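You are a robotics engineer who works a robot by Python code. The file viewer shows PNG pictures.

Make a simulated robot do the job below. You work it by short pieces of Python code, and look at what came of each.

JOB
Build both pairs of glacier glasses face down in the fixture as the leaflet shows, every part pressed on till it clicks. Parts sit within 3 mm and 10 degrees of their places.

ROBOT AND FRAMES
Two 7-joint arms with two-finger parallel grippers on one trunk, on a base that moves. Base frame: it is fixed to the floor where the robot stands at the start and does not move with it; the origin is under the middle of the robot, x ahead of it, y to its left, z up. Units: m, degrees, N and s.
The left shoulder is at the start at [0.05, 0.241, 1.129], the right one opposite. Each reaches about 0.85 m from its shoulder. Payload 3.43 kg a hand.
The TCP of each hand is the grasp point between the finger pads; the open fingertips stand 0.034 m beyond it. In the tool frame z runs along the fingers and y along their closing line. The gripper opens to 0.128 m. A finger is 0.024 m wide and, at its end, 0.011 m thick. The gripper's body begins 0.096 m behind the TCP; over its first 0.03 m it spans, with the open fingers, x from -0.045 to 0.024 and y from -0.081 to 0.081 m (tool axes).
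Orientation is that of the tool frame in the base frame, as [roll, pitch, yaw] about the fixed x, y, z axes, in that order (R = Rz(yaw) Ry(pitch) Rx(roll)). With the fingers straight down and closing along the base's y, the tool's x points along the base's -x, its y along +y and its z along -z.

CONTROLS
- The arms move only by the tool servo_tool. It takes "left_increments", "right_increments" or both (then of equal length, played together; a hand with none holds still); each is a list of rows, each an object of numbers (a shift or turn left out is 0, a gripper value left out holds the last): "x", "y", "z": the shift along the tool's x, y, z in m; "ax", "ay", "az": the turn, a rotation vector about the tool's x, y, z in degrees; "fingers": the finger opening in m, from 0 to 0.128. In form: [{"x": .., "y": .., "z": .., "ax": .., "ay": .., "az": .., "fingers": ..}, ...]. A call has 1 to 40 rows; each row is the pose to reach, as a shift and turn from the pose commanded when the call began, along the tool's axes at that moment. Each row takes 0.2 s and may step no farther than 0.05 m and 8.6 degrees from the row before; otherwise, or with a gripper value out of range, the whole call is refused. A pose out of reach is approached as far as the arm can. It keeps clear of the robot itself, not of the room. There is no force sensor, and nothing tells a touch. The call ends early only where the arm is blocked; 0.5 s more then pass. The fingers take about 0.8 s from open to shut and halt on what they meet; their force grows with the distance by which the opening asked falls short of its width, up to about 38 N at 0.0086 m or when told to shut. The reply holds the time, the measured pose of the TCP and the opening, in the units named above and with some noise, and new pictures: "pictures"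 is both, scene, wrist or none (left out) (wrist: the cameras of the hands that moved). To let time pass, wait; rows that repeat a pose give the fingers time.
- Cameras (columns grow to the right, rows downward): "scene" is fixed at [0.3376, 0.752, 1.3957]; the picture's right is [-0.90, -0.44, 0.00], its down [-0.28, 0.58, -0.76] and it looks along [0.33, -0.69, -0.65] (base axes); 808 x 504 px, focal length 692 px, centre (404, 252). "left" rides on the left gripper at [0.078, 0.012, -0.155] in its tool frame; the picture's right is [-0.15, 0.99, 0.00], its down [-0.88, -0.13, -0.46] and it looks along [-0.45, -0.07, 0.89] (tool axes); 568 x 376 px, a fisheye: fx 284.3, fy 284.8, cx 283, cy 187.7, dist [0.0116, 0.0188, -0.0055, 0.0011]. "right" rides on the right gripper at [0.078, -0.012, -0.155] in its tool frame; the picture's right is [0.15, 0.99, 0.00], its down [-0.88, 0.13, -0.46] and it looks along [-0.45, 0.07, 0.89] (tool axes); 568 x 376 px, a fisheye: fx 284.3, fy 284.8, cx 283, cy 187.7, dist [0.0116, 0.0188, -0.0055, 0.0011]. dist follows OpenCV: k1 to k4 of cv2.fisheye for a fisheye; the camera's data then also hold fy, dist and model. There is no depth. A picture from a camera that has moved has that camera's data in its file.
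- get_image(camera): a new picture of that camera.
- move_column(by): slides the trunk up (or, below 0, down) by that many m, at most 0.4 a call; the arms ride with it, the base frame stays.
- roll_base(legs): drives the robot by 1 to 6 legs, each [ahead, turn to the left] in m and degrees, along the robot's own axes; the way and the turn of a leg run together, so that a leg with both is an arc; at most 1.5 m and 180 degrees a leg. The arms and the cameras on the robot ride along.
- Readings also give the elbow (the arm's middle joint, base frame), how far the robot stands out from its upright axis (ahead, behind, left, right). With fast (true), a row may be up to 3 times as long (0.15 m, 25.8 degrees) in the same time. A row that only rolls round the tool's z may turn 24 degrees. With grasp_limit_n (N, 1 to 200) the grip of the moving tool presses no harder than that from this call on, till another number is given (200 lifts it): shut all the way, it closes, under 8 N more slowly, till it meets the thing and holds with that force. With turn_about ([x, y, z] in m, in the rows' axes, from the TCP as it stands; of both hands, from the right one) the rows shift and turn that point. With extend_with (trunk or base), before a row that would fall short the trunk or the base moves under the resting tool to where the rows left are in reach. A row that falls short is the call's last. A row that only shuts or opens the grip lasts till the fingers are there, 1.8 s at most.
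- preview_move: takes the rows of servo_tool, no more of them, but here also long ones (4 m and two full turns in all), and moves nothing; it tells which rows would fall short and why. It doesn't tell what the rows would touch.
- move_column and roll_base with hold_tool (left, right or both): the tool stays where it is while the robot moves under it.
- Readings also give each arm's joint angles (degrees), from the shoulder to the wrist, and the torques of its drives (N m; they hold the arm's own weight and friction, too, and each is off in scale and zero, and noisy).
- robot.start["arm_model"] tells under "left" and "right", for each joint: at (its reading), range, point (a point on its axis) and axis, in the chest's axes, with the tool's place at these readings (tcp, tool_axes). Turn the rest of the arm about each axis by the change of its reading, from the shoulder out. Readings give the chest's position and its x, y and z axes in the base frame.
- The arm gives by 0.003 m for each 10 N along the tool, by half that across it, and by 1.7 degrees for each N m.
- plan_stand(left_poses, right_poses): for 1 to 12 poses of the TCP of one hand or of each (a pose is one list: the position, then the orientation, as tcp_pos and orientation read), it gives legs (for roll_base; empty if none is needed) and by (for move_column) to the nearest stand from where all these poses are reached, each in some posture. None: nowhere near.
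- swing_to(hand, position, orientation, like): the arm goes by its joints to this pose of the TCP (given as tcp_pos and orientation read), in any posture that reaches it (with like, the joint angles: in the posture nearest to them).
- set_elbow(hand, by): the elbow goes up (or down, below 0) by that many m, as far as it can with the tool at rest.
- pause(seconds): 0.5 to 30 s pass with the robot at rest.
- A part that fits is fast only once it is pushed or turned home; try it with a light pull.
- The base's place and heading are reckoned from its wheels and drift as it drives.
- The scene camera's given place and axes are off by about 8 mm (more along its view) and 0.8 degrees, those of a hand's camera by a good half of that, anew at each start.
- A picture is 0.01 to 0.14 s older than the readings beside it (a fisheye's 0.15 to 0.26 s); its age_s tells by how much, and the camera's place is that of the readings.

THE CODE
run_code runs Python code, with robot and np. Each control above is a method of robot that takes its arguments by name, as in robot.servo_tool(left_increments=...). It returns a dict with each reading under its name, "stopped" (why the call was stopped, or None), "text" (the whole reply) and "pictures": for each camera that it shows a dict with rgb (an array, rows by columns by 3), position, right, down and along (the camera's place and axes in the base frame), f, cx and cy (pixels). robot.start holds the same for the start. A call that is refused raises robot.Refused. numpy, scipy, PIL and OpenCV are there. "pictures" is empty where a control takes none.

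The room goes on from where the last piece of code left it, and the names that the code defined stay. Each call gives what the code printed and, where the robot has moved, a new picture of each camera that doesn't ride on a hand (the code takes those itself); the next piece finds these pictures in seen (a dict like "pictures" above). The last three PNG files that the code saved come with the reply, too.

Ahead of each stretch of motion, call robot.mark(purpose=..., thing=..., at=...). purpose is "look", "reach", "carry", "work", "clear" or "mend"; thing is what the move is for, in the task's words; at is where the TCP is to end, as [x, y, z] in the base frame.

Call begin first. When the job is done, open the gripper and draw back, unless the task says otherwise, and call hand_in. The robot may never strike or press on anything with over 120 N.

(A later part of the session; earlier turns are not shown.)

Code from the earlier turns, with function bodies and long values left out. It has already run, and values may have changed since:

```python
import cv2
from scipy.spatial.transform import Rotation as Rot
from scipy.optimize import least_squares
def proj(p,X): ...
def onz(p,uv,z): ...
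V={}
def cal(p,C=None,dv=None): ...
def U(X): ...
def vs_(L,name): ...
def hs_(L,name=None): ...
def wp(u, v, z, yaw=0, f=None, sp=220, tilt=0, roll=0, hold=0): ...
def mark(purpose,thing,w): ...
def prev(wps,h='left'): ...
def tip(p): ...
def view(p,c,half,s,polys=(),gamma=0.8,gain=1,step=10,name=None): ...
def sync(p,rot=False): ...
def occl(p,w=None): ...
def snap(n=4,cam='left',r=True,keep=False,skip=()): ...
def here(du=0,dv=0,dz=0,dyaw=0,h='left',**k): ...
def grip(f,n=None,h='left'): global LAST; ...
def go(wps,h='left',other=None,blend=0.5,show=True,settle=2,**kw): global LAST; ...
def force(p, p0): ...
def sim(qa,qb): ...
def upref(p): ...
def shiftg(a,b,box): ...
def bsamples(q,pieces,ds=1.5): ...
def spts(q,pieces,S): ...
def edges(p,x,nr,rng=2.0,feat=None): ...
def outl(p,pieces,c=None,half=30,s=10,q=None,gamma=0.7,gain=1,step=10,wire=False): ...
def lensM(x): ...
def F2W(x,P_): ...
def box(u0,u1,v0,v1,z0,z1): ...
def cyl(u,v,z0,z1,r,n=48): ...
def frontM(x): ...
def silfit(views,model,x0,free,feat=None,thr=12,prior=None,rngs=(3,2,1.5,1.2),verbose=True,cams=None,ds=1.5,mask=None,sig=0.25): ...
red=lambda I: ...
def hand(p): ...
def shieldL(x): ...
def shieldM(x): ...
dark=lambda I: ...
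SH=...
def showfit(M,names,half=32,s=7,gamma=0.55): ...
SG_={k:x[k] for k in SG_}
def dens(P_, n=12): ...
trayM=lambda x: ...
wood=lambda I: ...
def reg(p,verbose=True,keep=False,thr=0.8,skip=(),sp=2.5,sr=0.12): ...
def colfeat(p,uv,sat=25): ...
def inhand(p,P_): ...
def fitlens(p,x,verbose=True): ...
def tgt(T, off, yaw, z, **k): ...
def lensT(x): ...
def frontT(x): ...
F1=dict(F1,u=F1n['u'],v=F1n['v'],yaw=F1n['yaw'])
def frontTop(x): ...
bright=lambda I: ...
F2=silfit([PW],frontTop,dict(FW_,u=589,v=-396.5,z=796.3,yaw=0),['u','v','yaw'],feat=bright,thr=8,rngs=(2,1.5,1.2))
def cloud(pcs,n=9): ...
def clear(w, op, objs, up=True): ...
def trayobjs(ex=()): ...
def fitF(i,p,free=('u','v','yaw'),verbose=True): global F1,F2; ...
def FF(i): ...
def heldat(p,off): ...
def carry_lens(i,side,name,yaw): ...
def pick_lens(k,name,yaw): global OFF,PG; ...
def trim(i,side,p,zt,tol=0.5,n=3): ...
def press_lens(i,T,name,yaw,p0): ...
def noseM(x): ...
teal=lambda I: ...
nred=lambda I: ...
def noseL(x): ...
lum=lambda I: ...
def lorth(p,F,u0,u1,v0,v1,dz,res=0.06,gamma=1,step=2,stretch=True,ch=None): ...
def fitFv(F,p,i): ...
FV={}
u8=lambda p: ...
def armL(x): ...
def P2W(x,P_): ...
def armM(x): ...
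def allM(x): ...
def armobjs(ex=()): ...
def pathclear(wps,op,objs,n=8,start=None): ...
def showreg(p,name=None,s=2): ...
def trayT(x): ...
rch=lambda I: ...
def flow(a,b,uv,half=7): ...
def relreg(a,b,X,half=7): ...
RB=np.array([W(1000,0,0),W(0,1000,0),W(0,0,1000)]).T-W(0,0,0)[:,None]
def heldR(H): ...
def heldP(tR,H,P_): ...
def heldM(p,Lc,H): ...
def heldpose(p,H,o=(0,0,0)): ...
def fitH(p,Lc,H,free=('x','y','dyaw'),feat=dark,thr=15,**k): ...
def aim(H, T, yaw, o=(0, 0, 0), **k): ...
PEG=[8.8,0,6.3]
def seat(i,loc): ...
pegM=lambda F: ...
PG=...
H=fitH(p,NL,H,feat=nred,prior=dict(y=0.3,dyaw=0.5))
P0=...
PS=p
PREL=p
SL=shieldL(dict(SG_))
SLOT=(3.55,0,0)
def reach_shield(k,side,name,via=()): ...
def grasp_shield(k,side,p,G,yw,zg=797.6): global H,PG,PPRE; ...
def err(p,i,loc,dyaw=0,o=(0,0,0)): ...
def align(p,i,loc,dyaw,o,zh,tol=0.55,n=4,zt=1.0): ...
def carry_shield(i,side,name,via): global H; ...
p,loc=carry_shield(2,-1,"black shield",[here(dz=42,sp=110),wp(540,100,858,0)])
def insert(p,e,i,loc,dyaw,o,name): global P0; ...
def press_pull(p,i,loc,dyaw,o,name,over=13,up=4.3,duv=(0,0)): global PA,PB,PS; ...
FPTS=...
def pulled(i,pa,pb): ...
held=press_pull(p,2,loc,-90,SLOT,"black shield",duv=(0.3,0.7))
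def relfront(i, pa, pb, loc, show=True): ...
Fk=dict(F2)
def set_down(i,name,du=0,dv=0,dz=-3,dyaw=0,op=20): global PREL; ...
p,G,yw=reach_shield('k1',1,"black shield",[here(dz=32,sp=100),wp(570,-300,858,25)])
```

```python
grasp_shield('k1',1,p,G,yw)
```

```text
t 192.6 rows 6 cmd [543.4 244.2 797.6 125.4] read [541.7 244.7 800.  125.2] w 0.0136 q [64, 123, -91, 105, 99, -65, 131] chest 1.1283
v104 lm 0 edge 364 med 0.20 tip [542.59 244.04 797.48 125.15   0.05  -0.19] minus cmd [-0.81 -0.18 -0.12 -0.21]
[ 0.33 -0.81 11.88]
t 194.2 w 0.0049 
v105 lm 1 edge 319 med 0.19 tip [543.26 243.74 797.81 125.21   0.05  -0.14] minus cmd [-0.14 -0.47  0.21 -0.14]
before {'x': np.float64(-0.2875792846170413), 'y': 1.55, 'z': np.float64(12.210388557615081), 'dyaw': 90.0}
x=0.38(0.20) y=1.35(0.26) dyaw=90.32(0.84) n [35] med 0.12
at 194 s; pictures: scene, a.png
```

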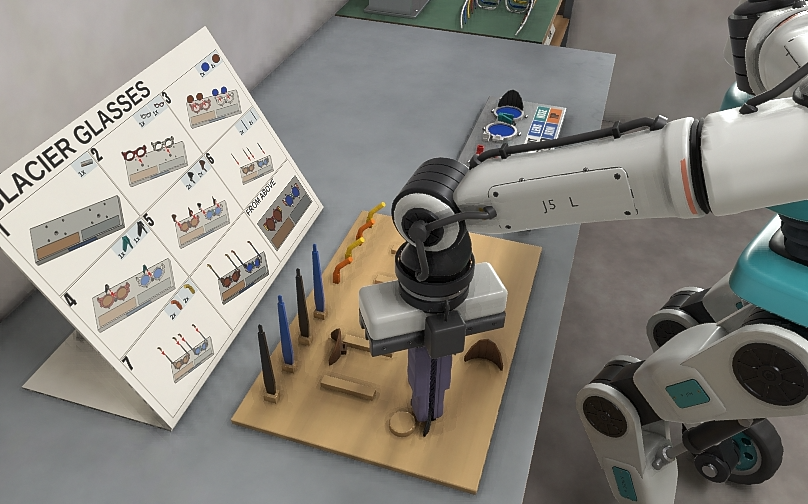

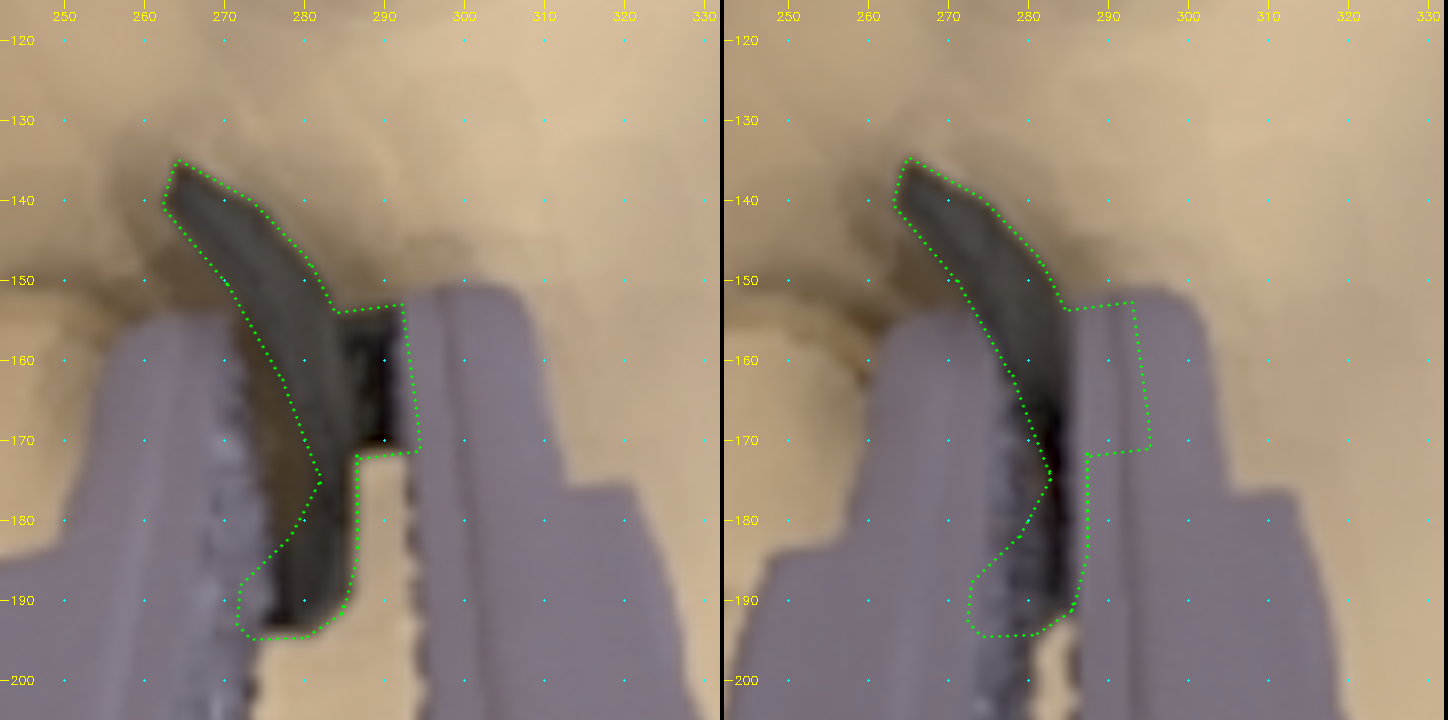

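```python
def align(p,i,loc,dyaw,o,zh,tol=0.7,n=4,zt=1.0):
    for it in range(n+1):
        e=err(p,i,loc,dyaw,o); print('err',e.round(2))
        if (np.abs(e[:2]).max()<tol and e[2]<zh+zt+0.8) or it==n: break
        dz=zh+(0.5 if it==0 else 0)-e[2]; dz=min(dz,-0.3) if e[2]>zh-0.3 else max(dz,0); g=0.85 if it==0 or np.hypot(*e[:2])>1.5 else 0.55
        go([here(du=-g*e[0],dv=-g*e[1],dz=dz,dyaw=-e[3] if abs(e[3])>0.8 else 0,sp=15 if abs(dz)>2 else 8)],blend=0.15,settle=2,show=False)
        p=snap(4); fitF(i,p,verbose=False)
    return p,e
H.update(x=0.33,y=1.4,dyaw=90.5)
p,loc=carry_shield(2,1,"black shield",[here(dz=42,sp=110),wp(560,150,858,100)])
a=outl(p,heldM(p,SL,H),c=(287,160),half=45,s=8,gamma=0.8)
H2=fitH(p,SL,H,thr=10,prior=dict(x=0.5,y=0.3,dyaw=1))
p,e=align(p,2,loc,90,SLOT,6.0)
if np.abs(e[:2]).max()<0.75:
    p,e=insert(p,e,2,loc,90,SLOT,"black shield")
hs_([a,view(p,(287,160),45,8)],'a.png')
```

```text
t 199.5 rows 26 cmd [ 589.5 -340.4  823.8   -0.4] read [ 586.7 -338.9  825.9   -0.5] w 0.0045 q [73, 30, -74, 99, 77, -99, 90] chest 1.1267
v106 lm 53 edge 49 med 0.06 tip [ 590.44 -339.19  824.24   -0.54   -0.2     0.14] minus cmd [ 0.92  1.23  0.43 -0.12]
u=589.30(0.05) v=-396.95(0.08) yaw=0.17(0.08) n [147] med 0.14
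x=0.07(0.24) y=1.47(0.19) dyaw=90.28(0.66) n [29] med 0.15
err [ 0.97  1.23  9.42 -0.21 -0.14  0.2 ]
v107 lm 53 edge 49 med 0.06 tip [ 589.32 -340.67  821.86   -0.55   -0.13    0.12] minus cmd [ 0.62  0.79  0.97 -0.13]
err [-0.2  -0.25  7.04 -0.18 -0.12  0.14]
v108 lm 53 edge 46 med 0.06 tip [ 588.71 -341.45  814.8    -0.55   -0.09    0.23] minus cmd [-0.09 -0.11  1.45 -0.13]
u=588.74(0.05) v=-398.15(0.09) yaw=0.54(0.09) n [126] med 0.15
in: err [ 0.22  0.16 -0.03 -0.58 -0.23  0.09] force [ 2.4 -4.  -3.8]
at 202 s; pictures: scene, a.png
```

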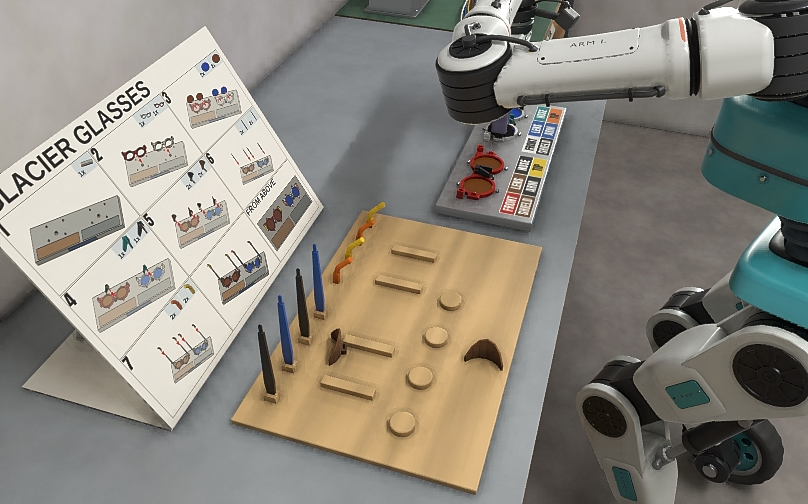

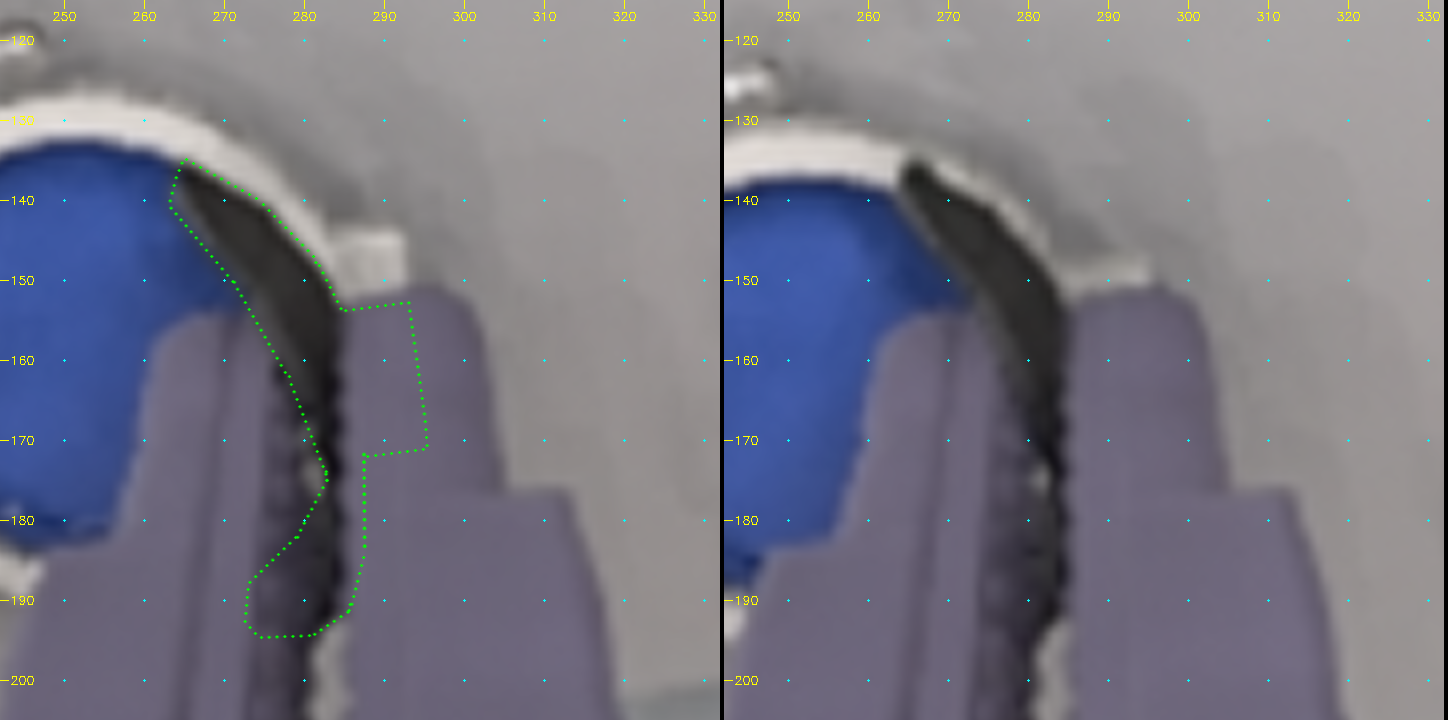

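```python
def press_pull(p,i,loc,dyaw,o,name,over=13,up=4.3,duv=(0,0)):
    global PS,PA,PB
    PS=p
    go([here(dz=-over,sp=22)],blend=0.2,settle=1,show=False)
    PA=pa=snap(3); fitF(i,pa,verbose=False); print('pressed: err',err(pa,i,loc,dyaw,o).round(2),'force',force(pa,P0))
    mark("work",name+": light pull",here(dz=over+up))
    go([here(du=duv[0],dv=duv[1],dz=over+up,sp=25)],blend=0.2,settle=2,show=False)
    PB=pb=snap(4); print('pulled: err',err(pb,i,loc,dyaw,o).round(2),'force',force(pb,P0))
    y=relfront(i,pa,pb,loc); rise=tip(pb)[2]-tip(pa)[2]
    return rise>1.2 and y[2]>-0.35*rise
CEN={1:(588.9,-218.4),2:(588.7,-397.7)}
def recentre(i,loc):
    # shift that puts the front's joint back where it lies when the front is centred
    a=U(F2W(FF(i),loc))+tip(PB)[:3]-tip(PA)[:3]; b=U(F2W(dict(FF(i),u=CEN[i][0],v=CEN[i][1],yaw=0),loc)); d=(b-a)[:2]; rise=tip(PB)[2]-tip(PA)[2]
    return dict(du=float(np.clip(0.6*d[0],-0.8,0.8)),dv=float(np.clip(0.6*d[1]+(0.4 if i==2 else 0),-0.8,0.8)),dz=-rise-0.9)
held=press_pull(p,2,loc,90,SLOT,"black shield"); print(held)
if held:
    set_down(2,"black shield",**recentre(2,loc))
    p,G,yw=reach_shield('b1',-1,"brown shield",[here(dz=32,sp=100)])
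    hs_([showreg(p),view(PREL,(240,160),(90,90),4)],'a.png');
```

```text
v109 lm 54 edge 48 med 0.06 tip [ 589.03 -341.42  814.44   -0.64   -0.15    0.36] minus cmd [ 0.24 -0.08 14.09 -0.22]
pressed: err [ 0.15  0.14 -0.4  -0.54 -0.36  0.15] force [  5.8  -7.2 -29.4]
v110 lm 54 edge 48 med 0.06 tip [ 589.84 -341.    818.58   -0.57   -0.25    0.06] minus cmd [ 1.04  0.34  0.94 -0.15]
pulled: err [ 0.92  0.63  3.77 -0.47 -0.06  0.25] force [ 1.1 -2.7 -0.3]
hand rose 4.1; front against hand: du,dv,dz [-0.    0.02 -0.  ] rot [ 0.24  0.01 -0.11] n 540
True
t 206.4 w 0.0195 
v111 lm 53 edge 47 med 0.06 tip [ 589.12 -340.55  813.26   -0.52   -0.16    0.15] minus cmd [ 0.71  0.38  0.66 -0.1 ]
u=589.17(0.05) v=-397.49(0.09) yaw=0.54(0.08) n [130] med 0.22
clear {'b1': 5.2}
t 210.4 rows 20 cmd [502.6 141.8 808.    0.1] read [500.4 143.8 809.1  -0.1] w 0.0195 q [63, 127, -88, 128, 91, -65, 27] chest 1.1293
v112 lm 16 edge 150 med 0.15 tip [503.87 142.75 807.7   -0.06   0.     0.09] minus cmd [ 1.28  0.93 -0.3  -0.13]
u=502.74(0.10) v=140.25(0.06) yaw=-89.90(0.30) n [100] med 0.20
[ 1.28 -0.9  22.11]
b1 46 mean 0.09 med|.| 0.22; tray 112 mean 0.36 med|.| 0.18;
at 210 s; pictures: scene, a.png
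```

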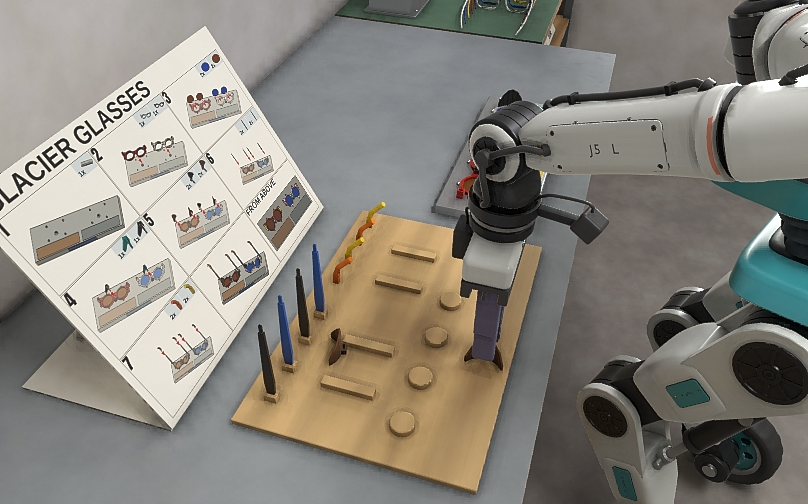

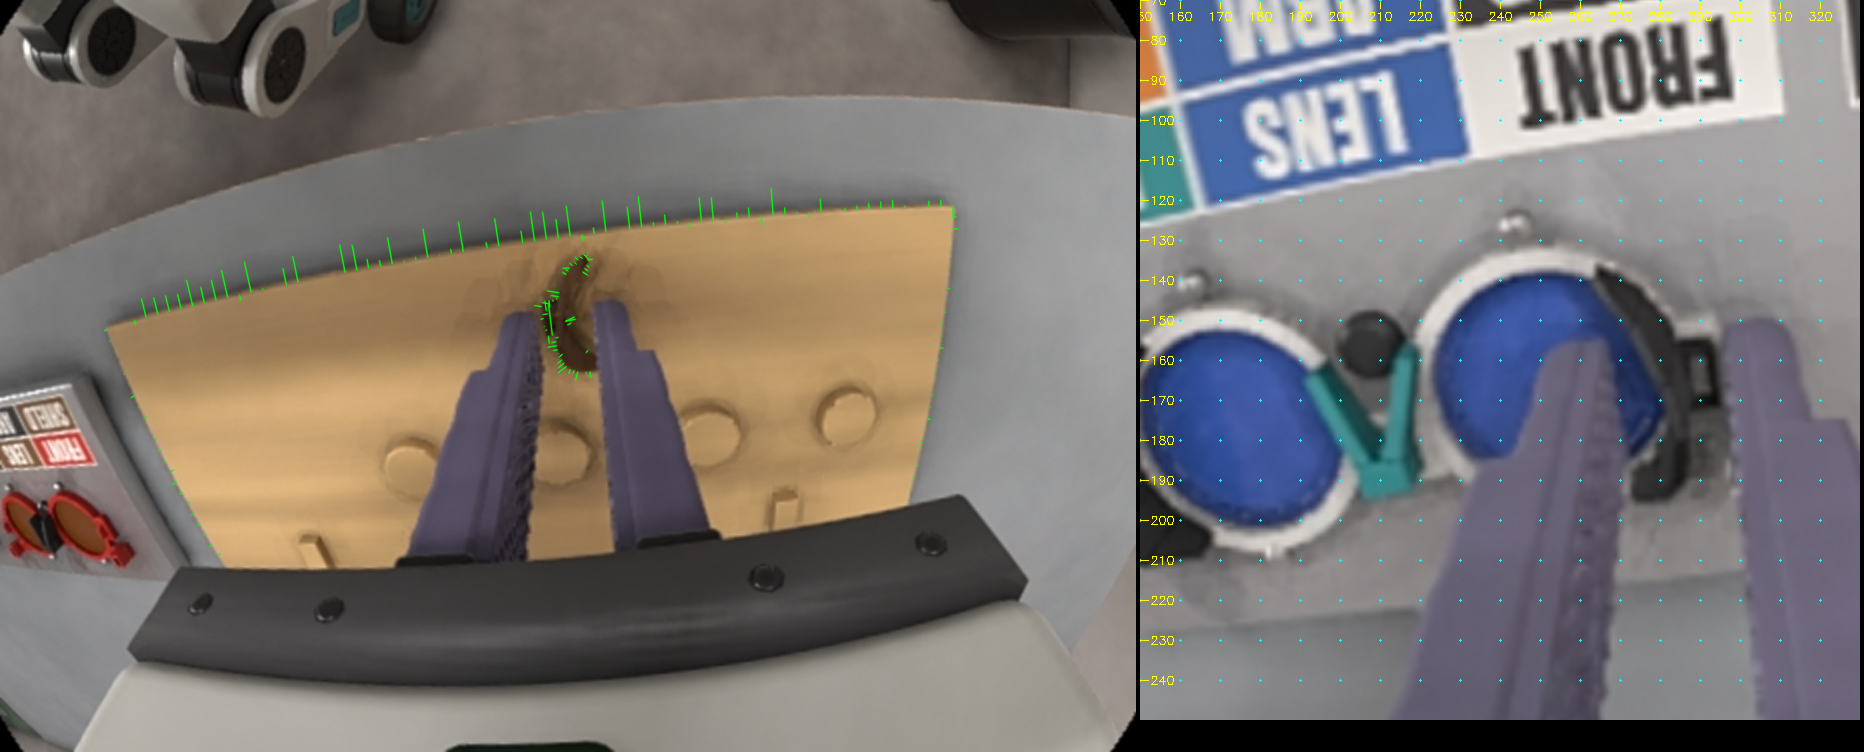

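```python
grasp_shield('b1',-1,p,G,yw)
```

```text
t 211.7 rows 6 cmd [502.6 141.8 797.6   0.1] read [497.9 140.3 800.6  -0.1] w 0.0135 q [63, 126, -90, 128, 89, -63, 28] chest 1.1293
v113 lm 13 edge 126 med 0.17 tip [500.91 140.46 798.28  -0.07   0.03   0.07] minus cmd [-1.69 -1.36  0.68 -0.13]
[-1.68  1.38 12.68]
t 213.0 w 0.0044 
v114 lm 14 edge 100 med 0.17 tip [500.88 140.39 798.46  -0.05   0.03   0.04] minus cmd [-1.71 -1.44  0.86 -0.12]
before {'x': np.float64(-1.7060113975231967), 'y': -1.55, 'z': np.float64(12.864022051273563), 'dyaw': -90.0}
x=-1.11(0.29) y=-2.14(0.58) dyaw=-88.28(1.56) n [25] med 0.13
at 213 s; pictures: scene, a.png
```

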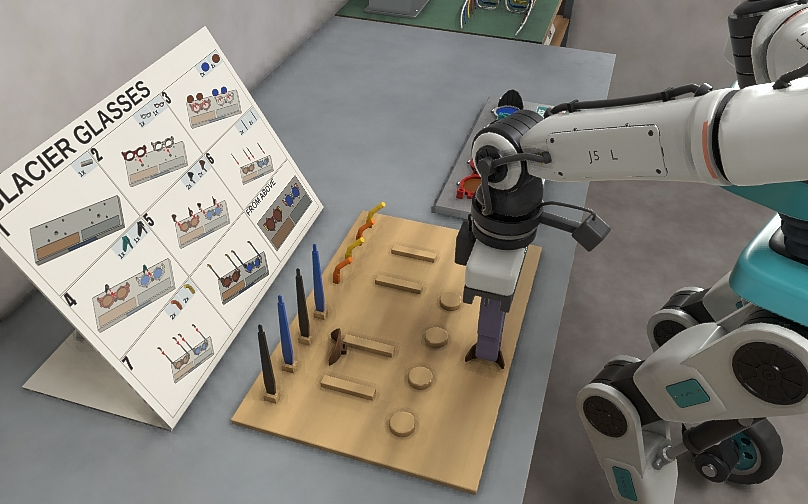

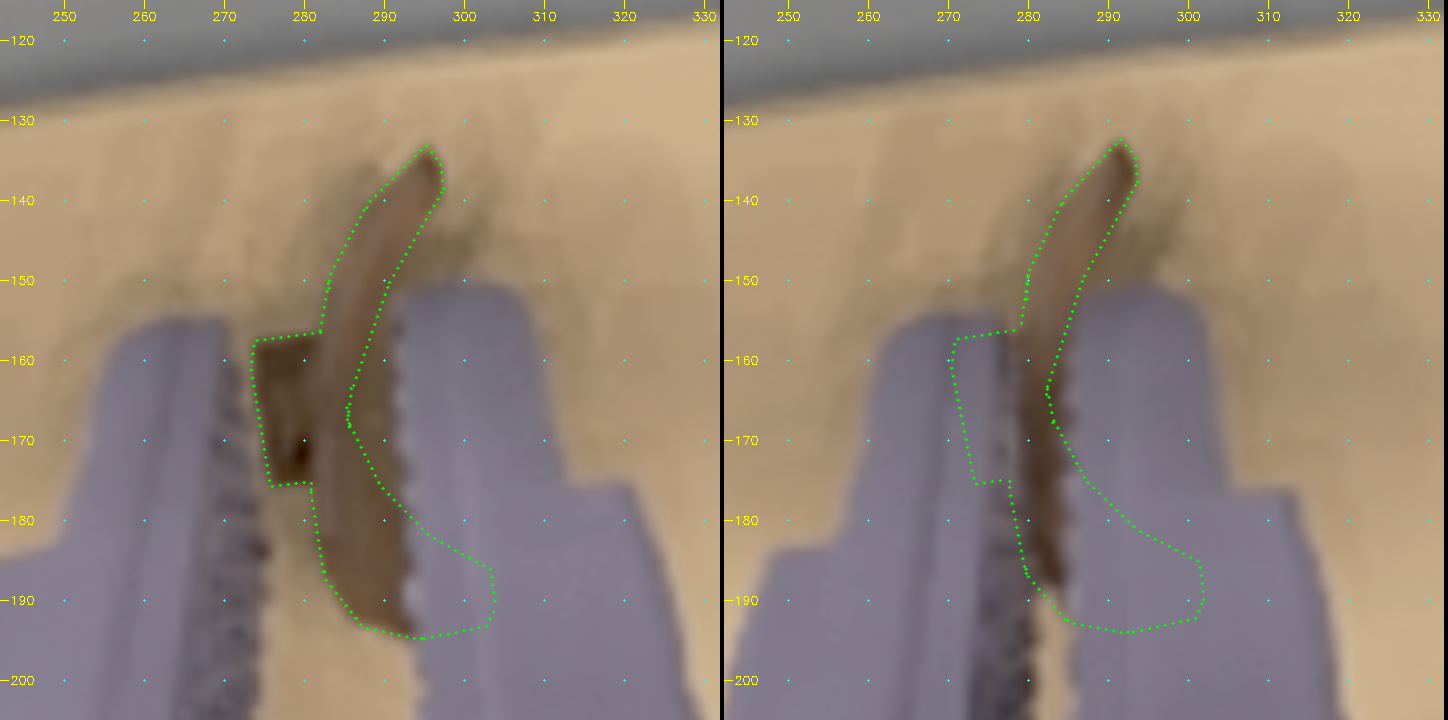

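```python
H=fitH(PG,SL,dict(H,y=-1.7),free=('x','dyaw'),thr=8,prior=dict(x=1,dyaw=2)); H['y']=-1.35; H['dyaw']-=0.4; print(H)
p,loc=carry_shield(1,-1,"brown shield",[here(dz=38,sp=110)])
a=outl(p,heldM(p,SL,H),c=(287,160),half=45,s=8,gamma=0.8); b=outl(p,frontM(F1),c=(345,150),half=(100,70),s=4,gamma=0.8)
print(err(p,1,loc,-90,SLOT).round(2))
hs_([a,b],'a.png')
```

```text
x=-1.21(0.21) dyaw=-87.18(0.35) n [29] med 0.20
{'x': -1.2075100945748747, 'y': -1.35, 'z': np.float64(12.864022051273563), 'dyaw': -87.57923158033145}
t 216.9 rows 19 cmd [ 587.9 -275.5  824.5   -2.7] read [ 587.2 -273.7  825.2   -2.9] w 0.0044 q [70, 42, -71, 109, 77, -100, 87] chest 1.1276
v115 lm 53 edge 46 med 0.05 tip [ 589.8  -275.07  824.4    -2.85    0.22    0.01] minus cmd [ 1.89  0.45 -0.06 -0.18]
u=589.22(0.04) v=-219.01(0.06) yaw=-0.02(0.06) n [244] med 0.17
[ 1.76  0.43  8.94 -0.41 -0.02 -0.21]
at 217 s; pictures: scene, a.png
```

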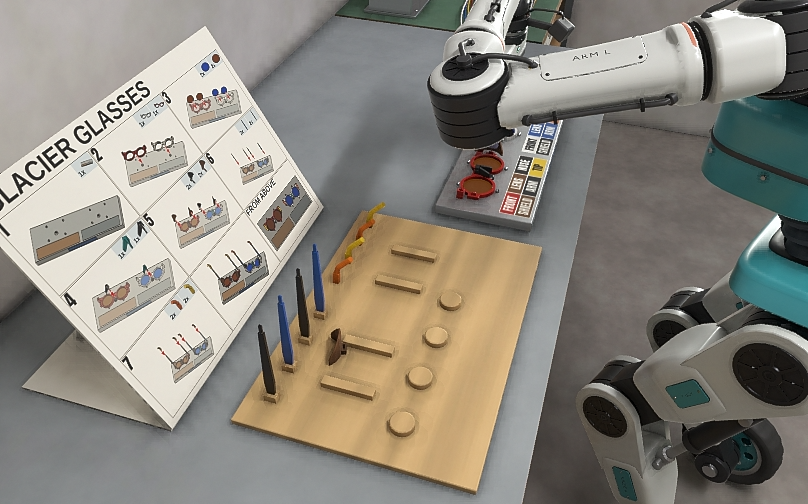

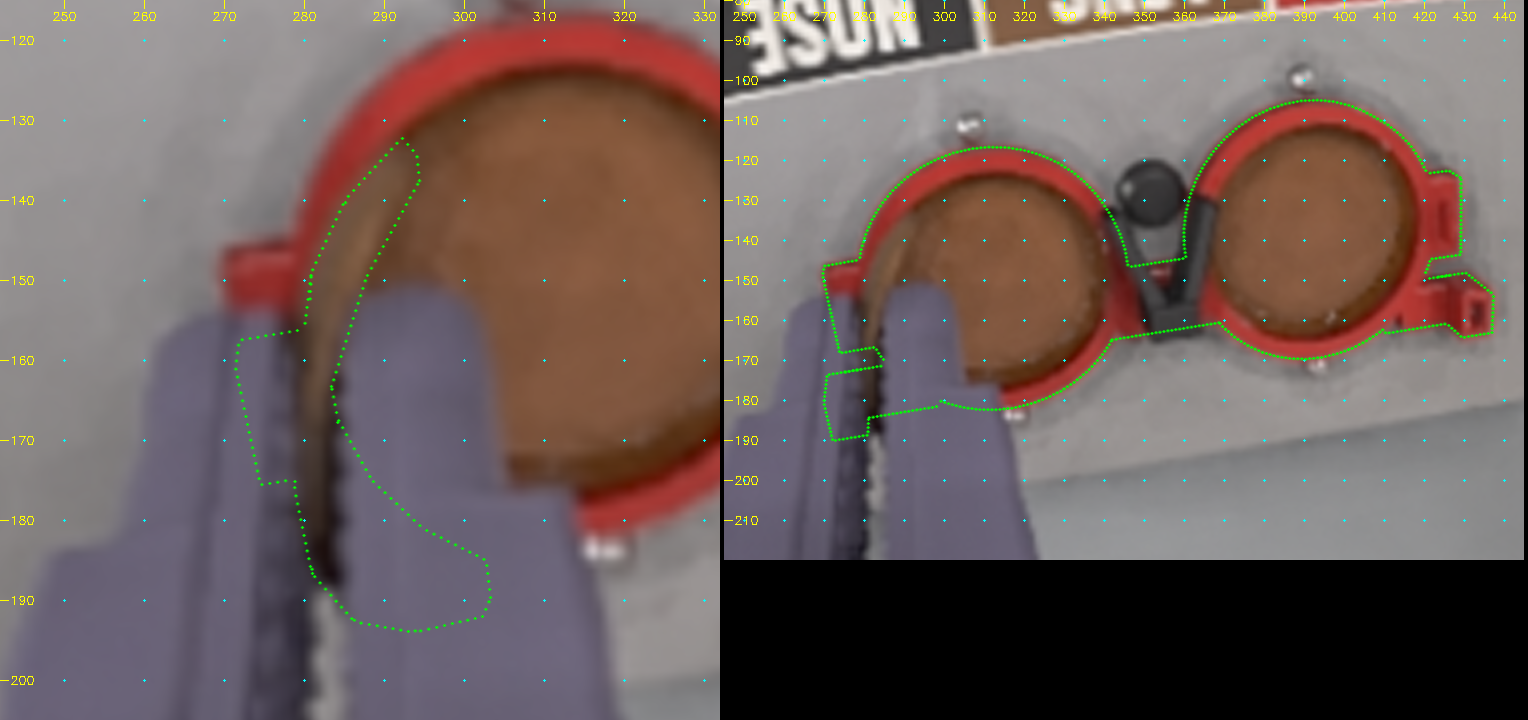

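```python
def mount(p,i,loc,dyaw,o,name,zh=6.0,tol=0.7,over=13):
    p,e=align(p,i,loc,dyaw,o,zh,tol=tol)
    if np.abs(e[:2]).max()>tol+0.05: print('not aligned'); return p,False
    p,e=insert(p,e,i,loc,dyaw,o,name)
    if e[2]>1.6: print('not seated'); return p,False
    held=press_pull(p,i,loc,dyaw,o,name,over=over); print('held',held); return PB,held
p,held=mount(p,1,loc,-90,SLOT,"brown shield")
hs_([view(p,(330,160),(90,70),5)],'a.png')
```

```text
err [ 1.76  0.43  8.94 -0.41 -0.02 -0.21]
v116 lm 53 edge 48 med 0.05 tip [ 587.64 -274.62  822.88   -2.85    0.18    0.03] minus cmd [ 1.22  1.27  0.86 -0.18]
err [-0.48  0.94  7.43 -0.46 -0.04 -0.18]
v117 lm 52 edge 45 med 0.05 tip [ 586.8  -274.82  821.34   -2.83    0.16    0.02] minus cmd [ 0.12  1.59  0.75 -0.16]
err [-1.28  0.86  5.88 -0.41 -0.03 -0.16]
v118 lm 52 edge 46 med 0.06 tip [ 587.85 -275.58  820.32   -2.85    0.2     0.04] minus cmd [ 0.08  1.56  0.02 -0.18]
err [-0.12  0.01  4.86 -0.37 -0.05 -0.2 ]
v119 lm 53 edge 45 med 0.06 tip [ 588.41 -276.38  815.77   -2.82    0.23    0.05] minus cmd [ 0.58  0.76  0.83 -0.15]
u=589.32(0.04) v=-219.86(0.06) yaw=0.33(0.06) n [238] med 0.18
in: err [-0.11 -0.05  0.31 -0.73 -0.06 -0.23] force [-0.3 -1.  -1.8]
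v120 lm 52 edge 44 med 0.05 tip [ 588.06 -276.16  814.64   -2.87    0.42    0.13] minus cmd [ 0.24  0.99 12.71 -0.2 ]
pressed: err [-0.17  0.01 -0.8  -0.62 -0.15 -0.41] force [  4.   -7.  -33.3]
v121 lm 54 edge 45 med 0.05 tip [ 588.71 -275.77  818.93   -2.82    0.17    0.05] minus cmd [ 0.88  1.38 -0.3  -0.15]
pulled: err [ 0.42  0.42  3.48 -0.57 -0.06 -0.17] force [ 0.5 -2.7 -0.6]
hand rose 4.3; front against hand: du,dv,dz [-0.   -0.03 -0.08] rot [-0.49 -0.    0.09] n 546
held True
at 224 s; pictures: scene, a.png
```

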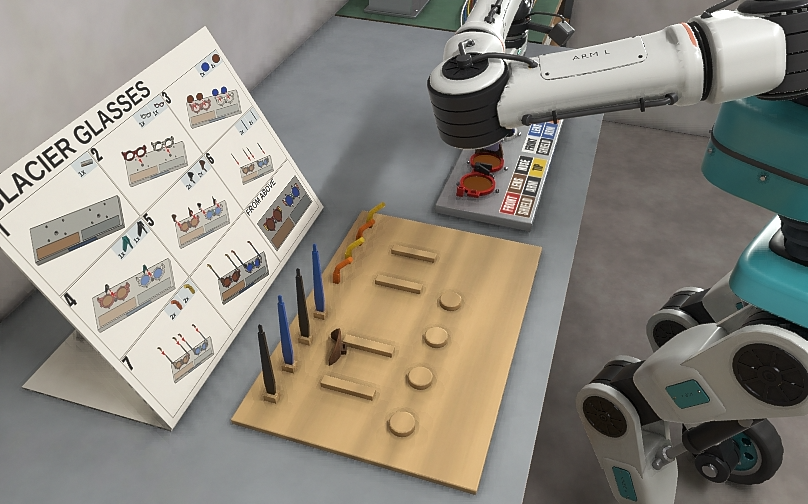

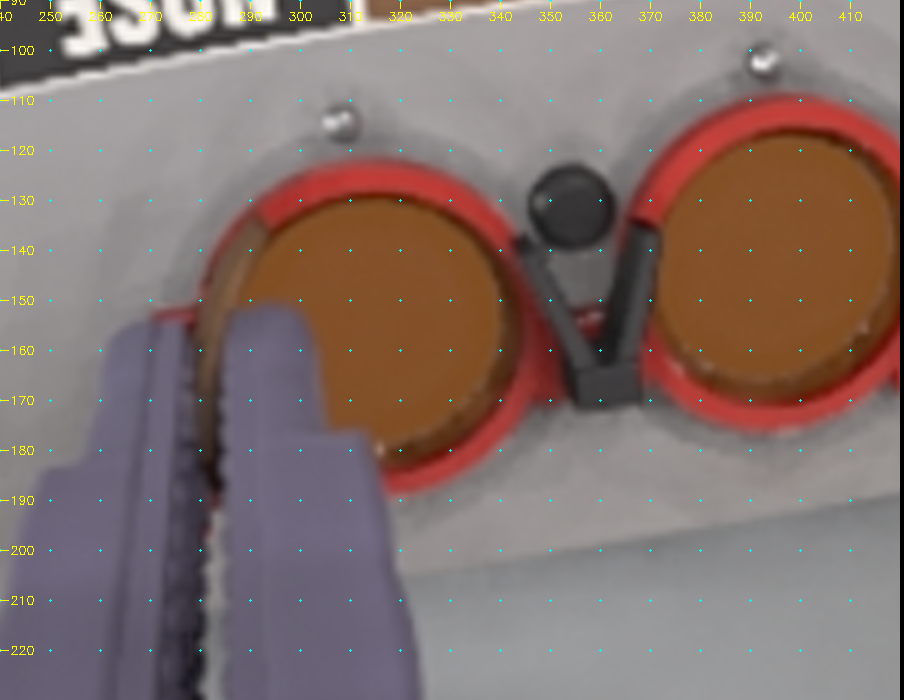

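```python
set_down(1,"brown shield",**recentre(1,loc))
x=SH['b2']; G=U(F2W(x,[-1.55,0,0])); yw=(x['yaw']-90+180)%360-180
via=[here(dz=32,sp=100),wp(600,130,855,102,f=18),wp(640,180,848,yw,sp=180)]
print(G,yw,pathclear(via+[wp(G[0],G[1],842,yw),wp(G[0],G[1],797,yw)],18,{**trayobjs(),**armobjs()},n=20))
print(pathclear(via+[wp(G[0],G[1],842,yw),wp(G[0],G[1],797,yw)],14,{**trayobjs(),**armobjs()},n=20))
prev(via+[wp(G[0],G[1],842,yw),wp(G[0],G[1],797,yw)])
```

```text
t 225.2 w 0.0197 
v122 lm 52 edge 42 med 0.05 tip [ 587.28 -276.09  813.92   -2.85    0.14   -0.02] minus cmd [ 0.16  0.5  -0.12 -0.18]
u=588.63(0.04) v=-219.71(0.06) yaw=0.24(0.05) n [252] med 0.17
[668.4254 183.4887 785.6   ] 109.63700727896202 {'arm3': 6.7, 'b2': 4.4, 'h2': 13.9}
{'arm3': 8.6, 'b2': 3.4}
every row is in reach
at 225 s; pictures: scene
```

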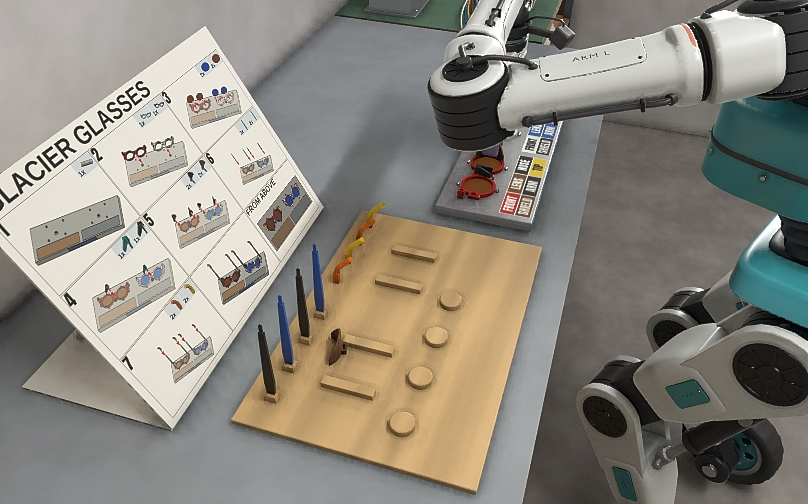

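```python
mark("reach","brown shield",wp(G[0],G[1],797.5,yw))
go(via+[wp(G[0]-1,G[1],838,yw,sp=90),wp(G[0]-0.5,G[1],809,yw,sp=60)],settle=2)
p=snap(4); xs=silfit([p],shieldM,dict(SG_,**x),['u','v','yaw'],feat=dark,thr=10,rngs=(2,1.5,1.2),ds=1); print(inhand(p,F2W(x,[-1.55,0,0])).round(2)); showreg(p,'a.png');
```

```text
t 230.5 rows 26 cmd [667.9 183.5 809.  109.6] read [665.5 183.6 810.2 109.6] w 0.0187 q [58, 101, -73, 90, 96, -75, 124] chest 1.1288
v123 lm 0 edge 226 med 0.13 tip [667.4  183.79 808.65 109.58   0.06  -0.21] minus cmd [-0.53  0.3  -0.35 -0.06]
u=667.00(0.06) v=182.83(0.11) yaw=-160.52(0.30) n [87] med 0.13
[ 0.65 -0.96 23.05]
b2 42 mean 0.02 med|.| 0.13; tray 82 mean 0.04 med|.| 0.12; arm2 16 mean 0.09 med|.| 0.20; arm3 54 mean -0.04 med|.| 0.22; arm4 31 mean -0.01 med|.| 0.19;
at 231 s; pictures: scene, a.png
```

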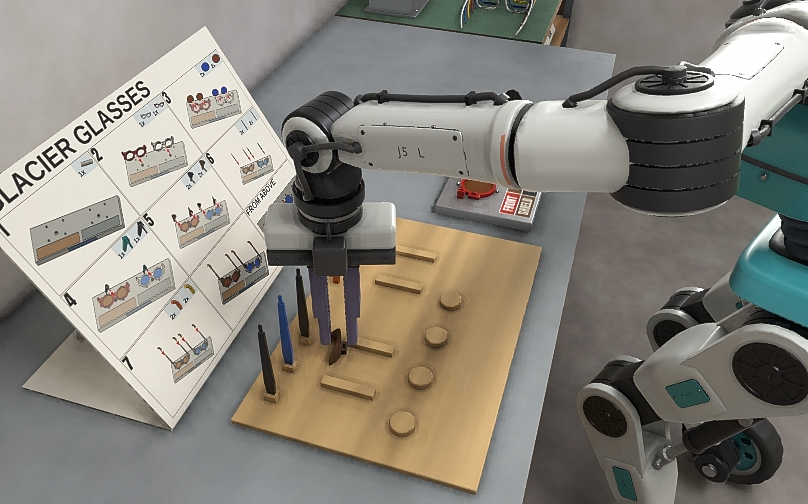

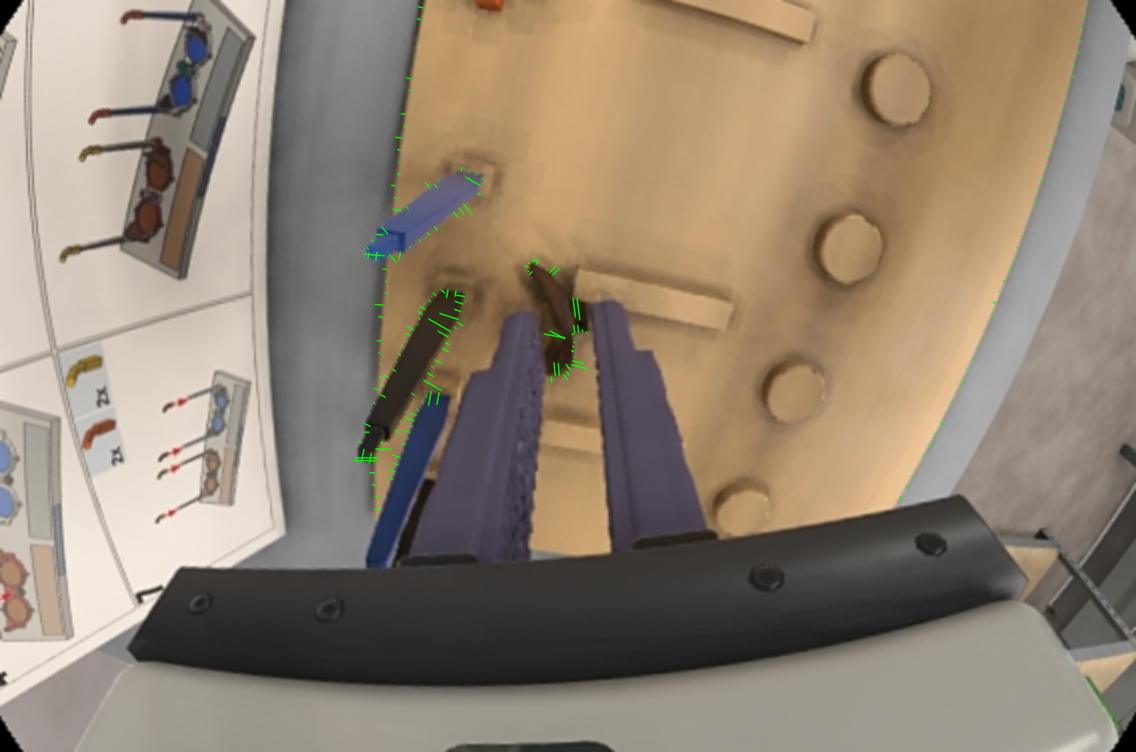

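```python
Gh=G+0.45*(tip(p)[:3]-G)
grasp_shield('b2',1,p,Gh,yw,zg=798.2)
```

```text
t 231.8 rows 6 cmd [668.  183.6 798.2 109.6] read [665.4 184.  799.1 109.6] w 0.0136 q [57, 100, -74, 89, 96, -73, 124] chest 1.1288
v124 lm 0 edge 221 med 0.15 tip [667.68 183.26 797.37 109.61   0.01  -0.16] minus cmd [-0.28 -0.36 -0.83 -0.02]
[ 0.04 -0.81 11.77]
t 232.8 w 0.0049 
v125 lm 0 edge 187 med 0.13 tip [667.54 183.42 797.38 109.65   0.    -0.15] minus cmd [-0.42 -0.2  -0.82  0.01]
before {'x': np.float64(0.23402222558956312), 'y': 1.55, 'z': np.float64(11.777488882752824), 'dyaw': 90.0}
x=0.09(0.22) y=1.32(0.36) dyaw=90.23(1.06) n [30] med 0.13
at 233 s; pictures: scene, a.png
```

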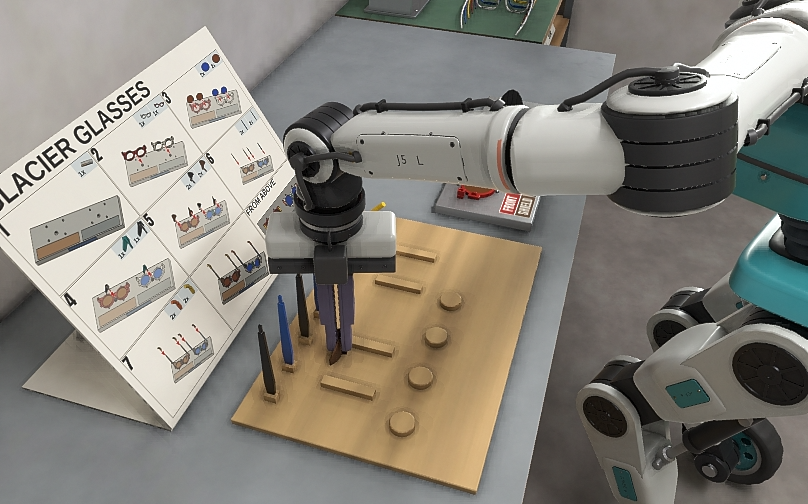

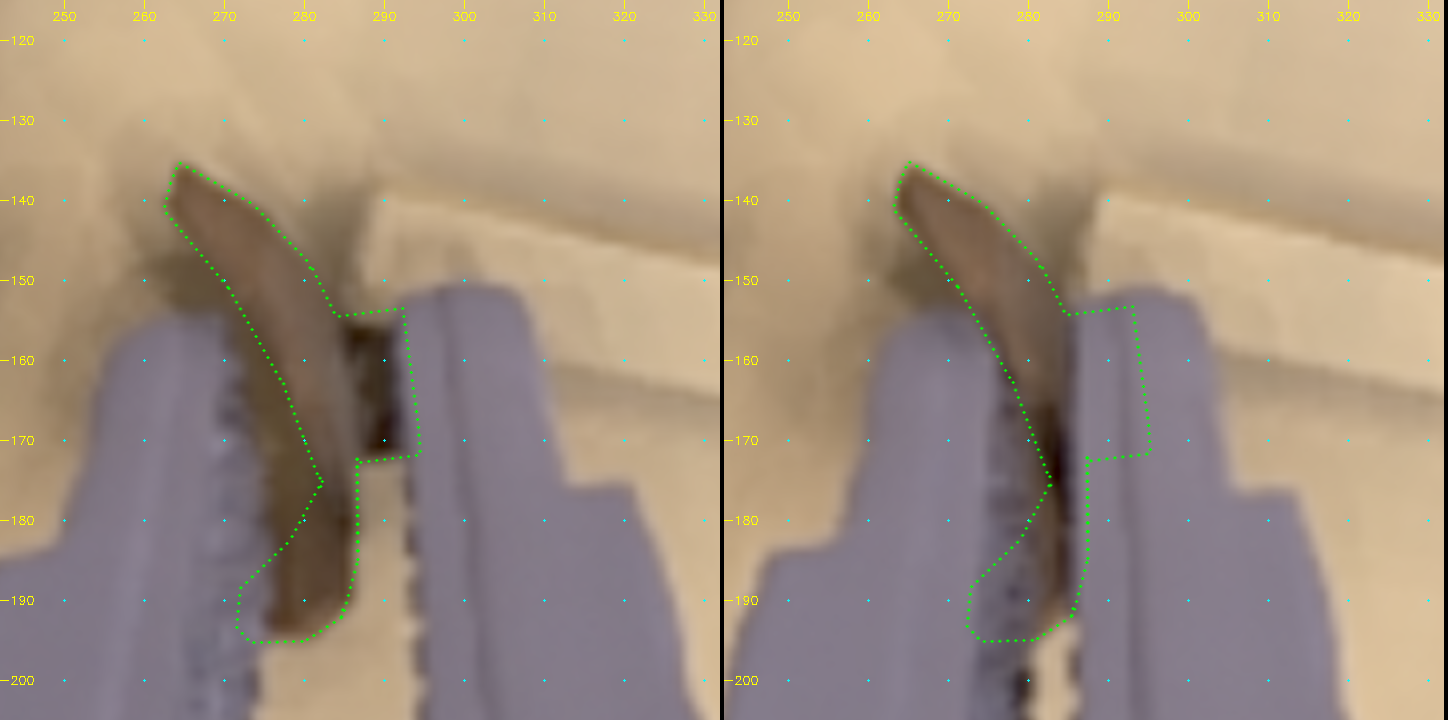

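```python
H.update(x=0.15,y=1.28,dyaw=90.4)
loc=[0,61.45,6.3]; T,ty=seat(1,loc); ty+=90; sync(PG); mark("carry","brown shield",aim(H,T,ty,SLOT))
b=np.array([-1.1,-0.5,0])
go([here(dz=22,sp=80),wp(635,168,845,104,sp=150),aim(H,T+b+[0,0,36],ty,SLOT),aim(H,T+b+[0,0,8.5],ty,SLOT,sp=55)],settle=2)
p=snap(4); fitF(1,p); a=outl(p,heldM(p,SL,H),c=(287,160),half=45,s=8,gamma=0.8)
press_pull.__defaults__=(13,3.6,(0,0))
p,held=mount(p,1,loc,90,SLOT,"brown shield")
hs_([a,view(p,(240,160),(90,70),5)],'a.png')
```

```text
t 237.7 rows 24 cmd [ 587.4 -163.6  822.9   -0.2] read [ 585.2 -162.5  824.7   -0. ] w 0.0045 q [65, 64, -68, 122, 81, -95, 81] chest 1.1278
v126 lm 52 edge 93 med 0.10 tip [ 587.87 -163.23  823.5    -0.01    0.15    0.35] minus cmd [0.44 0.36 0.63 0.14]
u=588.69(0.05) v=-219.69(0.07) yaw=0.39(0.07) n [162] med 0.15
err [-0.54 -0.24  9.1  -0.01 -0.35 -0.15]
v127 lm 52 edge 92 med 0.09 tip [ 588.63 -162.88  820.53    0.02    0.09    0.35] minus cmd [0.74 0.51 0.25 0.18]
err [ 0.2   0.12  6.12  0.03 -0.35 -0.09]
v128 lm 50 edge 87 med 0.10 tip [ 589.06 -163.41  814.59    0.03    0.12    0.2 ] minus cmd [1.27 0.04 0.93 0.18]
u=588.81(0.05) v=-219.73(0.07) yaw=0.10(0.08) n [156] med 0.16
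in: err [ 0.2  -0.34  0.19  0.33 -0.2  -0.12] force [-0.  -0.1 -1.5]
v129 lm 50 edge 82 med 0.08 tip [ 589.04 -163.25  813.56    0.      0.05    0.4 ] minus cmd [ 1.25  0.21 12.9   0.16]
pressed: err [-0.04 -0.04 -0.85  0.35 -0.4  -0.05] force [  2.9  -2.6 -28.5]
v130 lm 50 edge 91 med 0.09 tip [ 589.11 -162.18  817.23   -0.     -0.06   -0.14] minus cmd [ 1.32  1.27 -0.03  0.15]
pulled: err [0.01 1.14 2.87 0.34 0.14 0.06] force [0.3 0.1 0.5]
hand rose 3.7; front against hand: du,dv,dz [-0.01  0.01 -0.02] rot [ 0.09 -0.02 -0.  ] n 543
held True
at 243 s; pictures: scene, a.png
```

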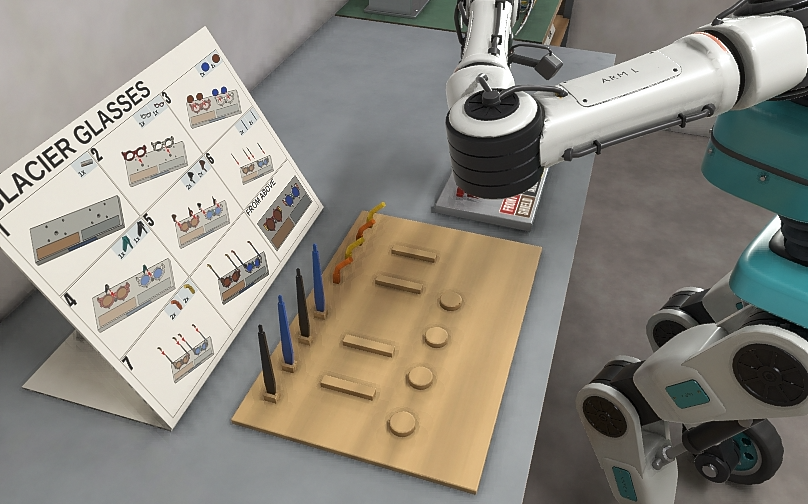

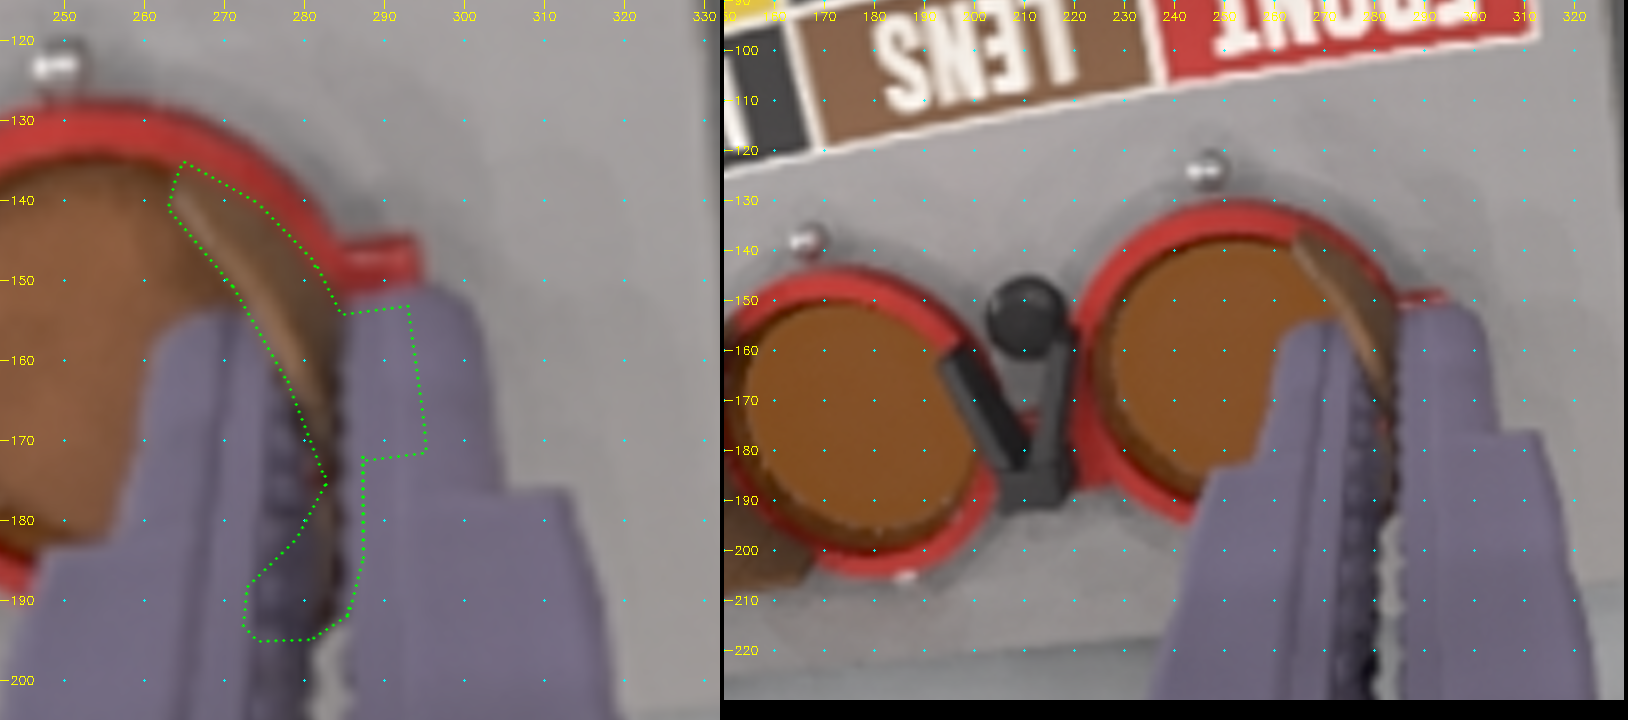

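```python
set_down(1,"brown shield",**recentre(1,loc))
for n,i in (('v74',1),('v75',1),('v115',1),('v126',1),('v95',2),('v106',2)): FV[n]=fitFv(FF(i),V[n],i)
FV['v74']=fitFv(dict(F1,u=588.8,v=-219.4),V['v74'],1)
def lo(n,s): return lorth(V[n],dict(FV[n],z=796.3),10,28,66*s-8,66*s+8,14.1,res=0.055)
A=('v85','v87','v91','v69','v95','v74'); B=('v29','v49','v41','v20','v106','v126')
for n in A+B: print(n,(U(cal(V[n])['position'])-U(F2W(FV[n],[19,0,14.1]))).round(0),end='; ')
vs_([hs_([lo(n,1) for n in A]),hs_([lo(n,-1) for n in B])],'a.png')
```

```text
t 244.2 w 0.0196 
v131 lm 50 edge 82 med 0.08 tip [ 589.71 -163.41  813.74   -0.01   -0.07    0.15] minus cmd [ 1.98 -0.22  1.05  0.15]
u=589.71(0.05) v=-219.91(0.07) yaw=0.08(0.07) n [162] med 0.16
v85 [-10.  82. 193.]; v87 [ -9.  79. 189.]; v91 [ -9.  79. 181.]; v69 [-61.  36. 177.]; v95 [-96. -41. 202.]; v74 [ -6.  78. 194.]; v29 [-98.  13. 174.]; v49 [-80. -19. 177.]; v41 [-80. -18. 176.]; v20 [-99.  13. 177.]; v106 [-96.  71. 201.]; v126 [-99.  70. 199.];
at 244 s; pictures: scene, a.png
```

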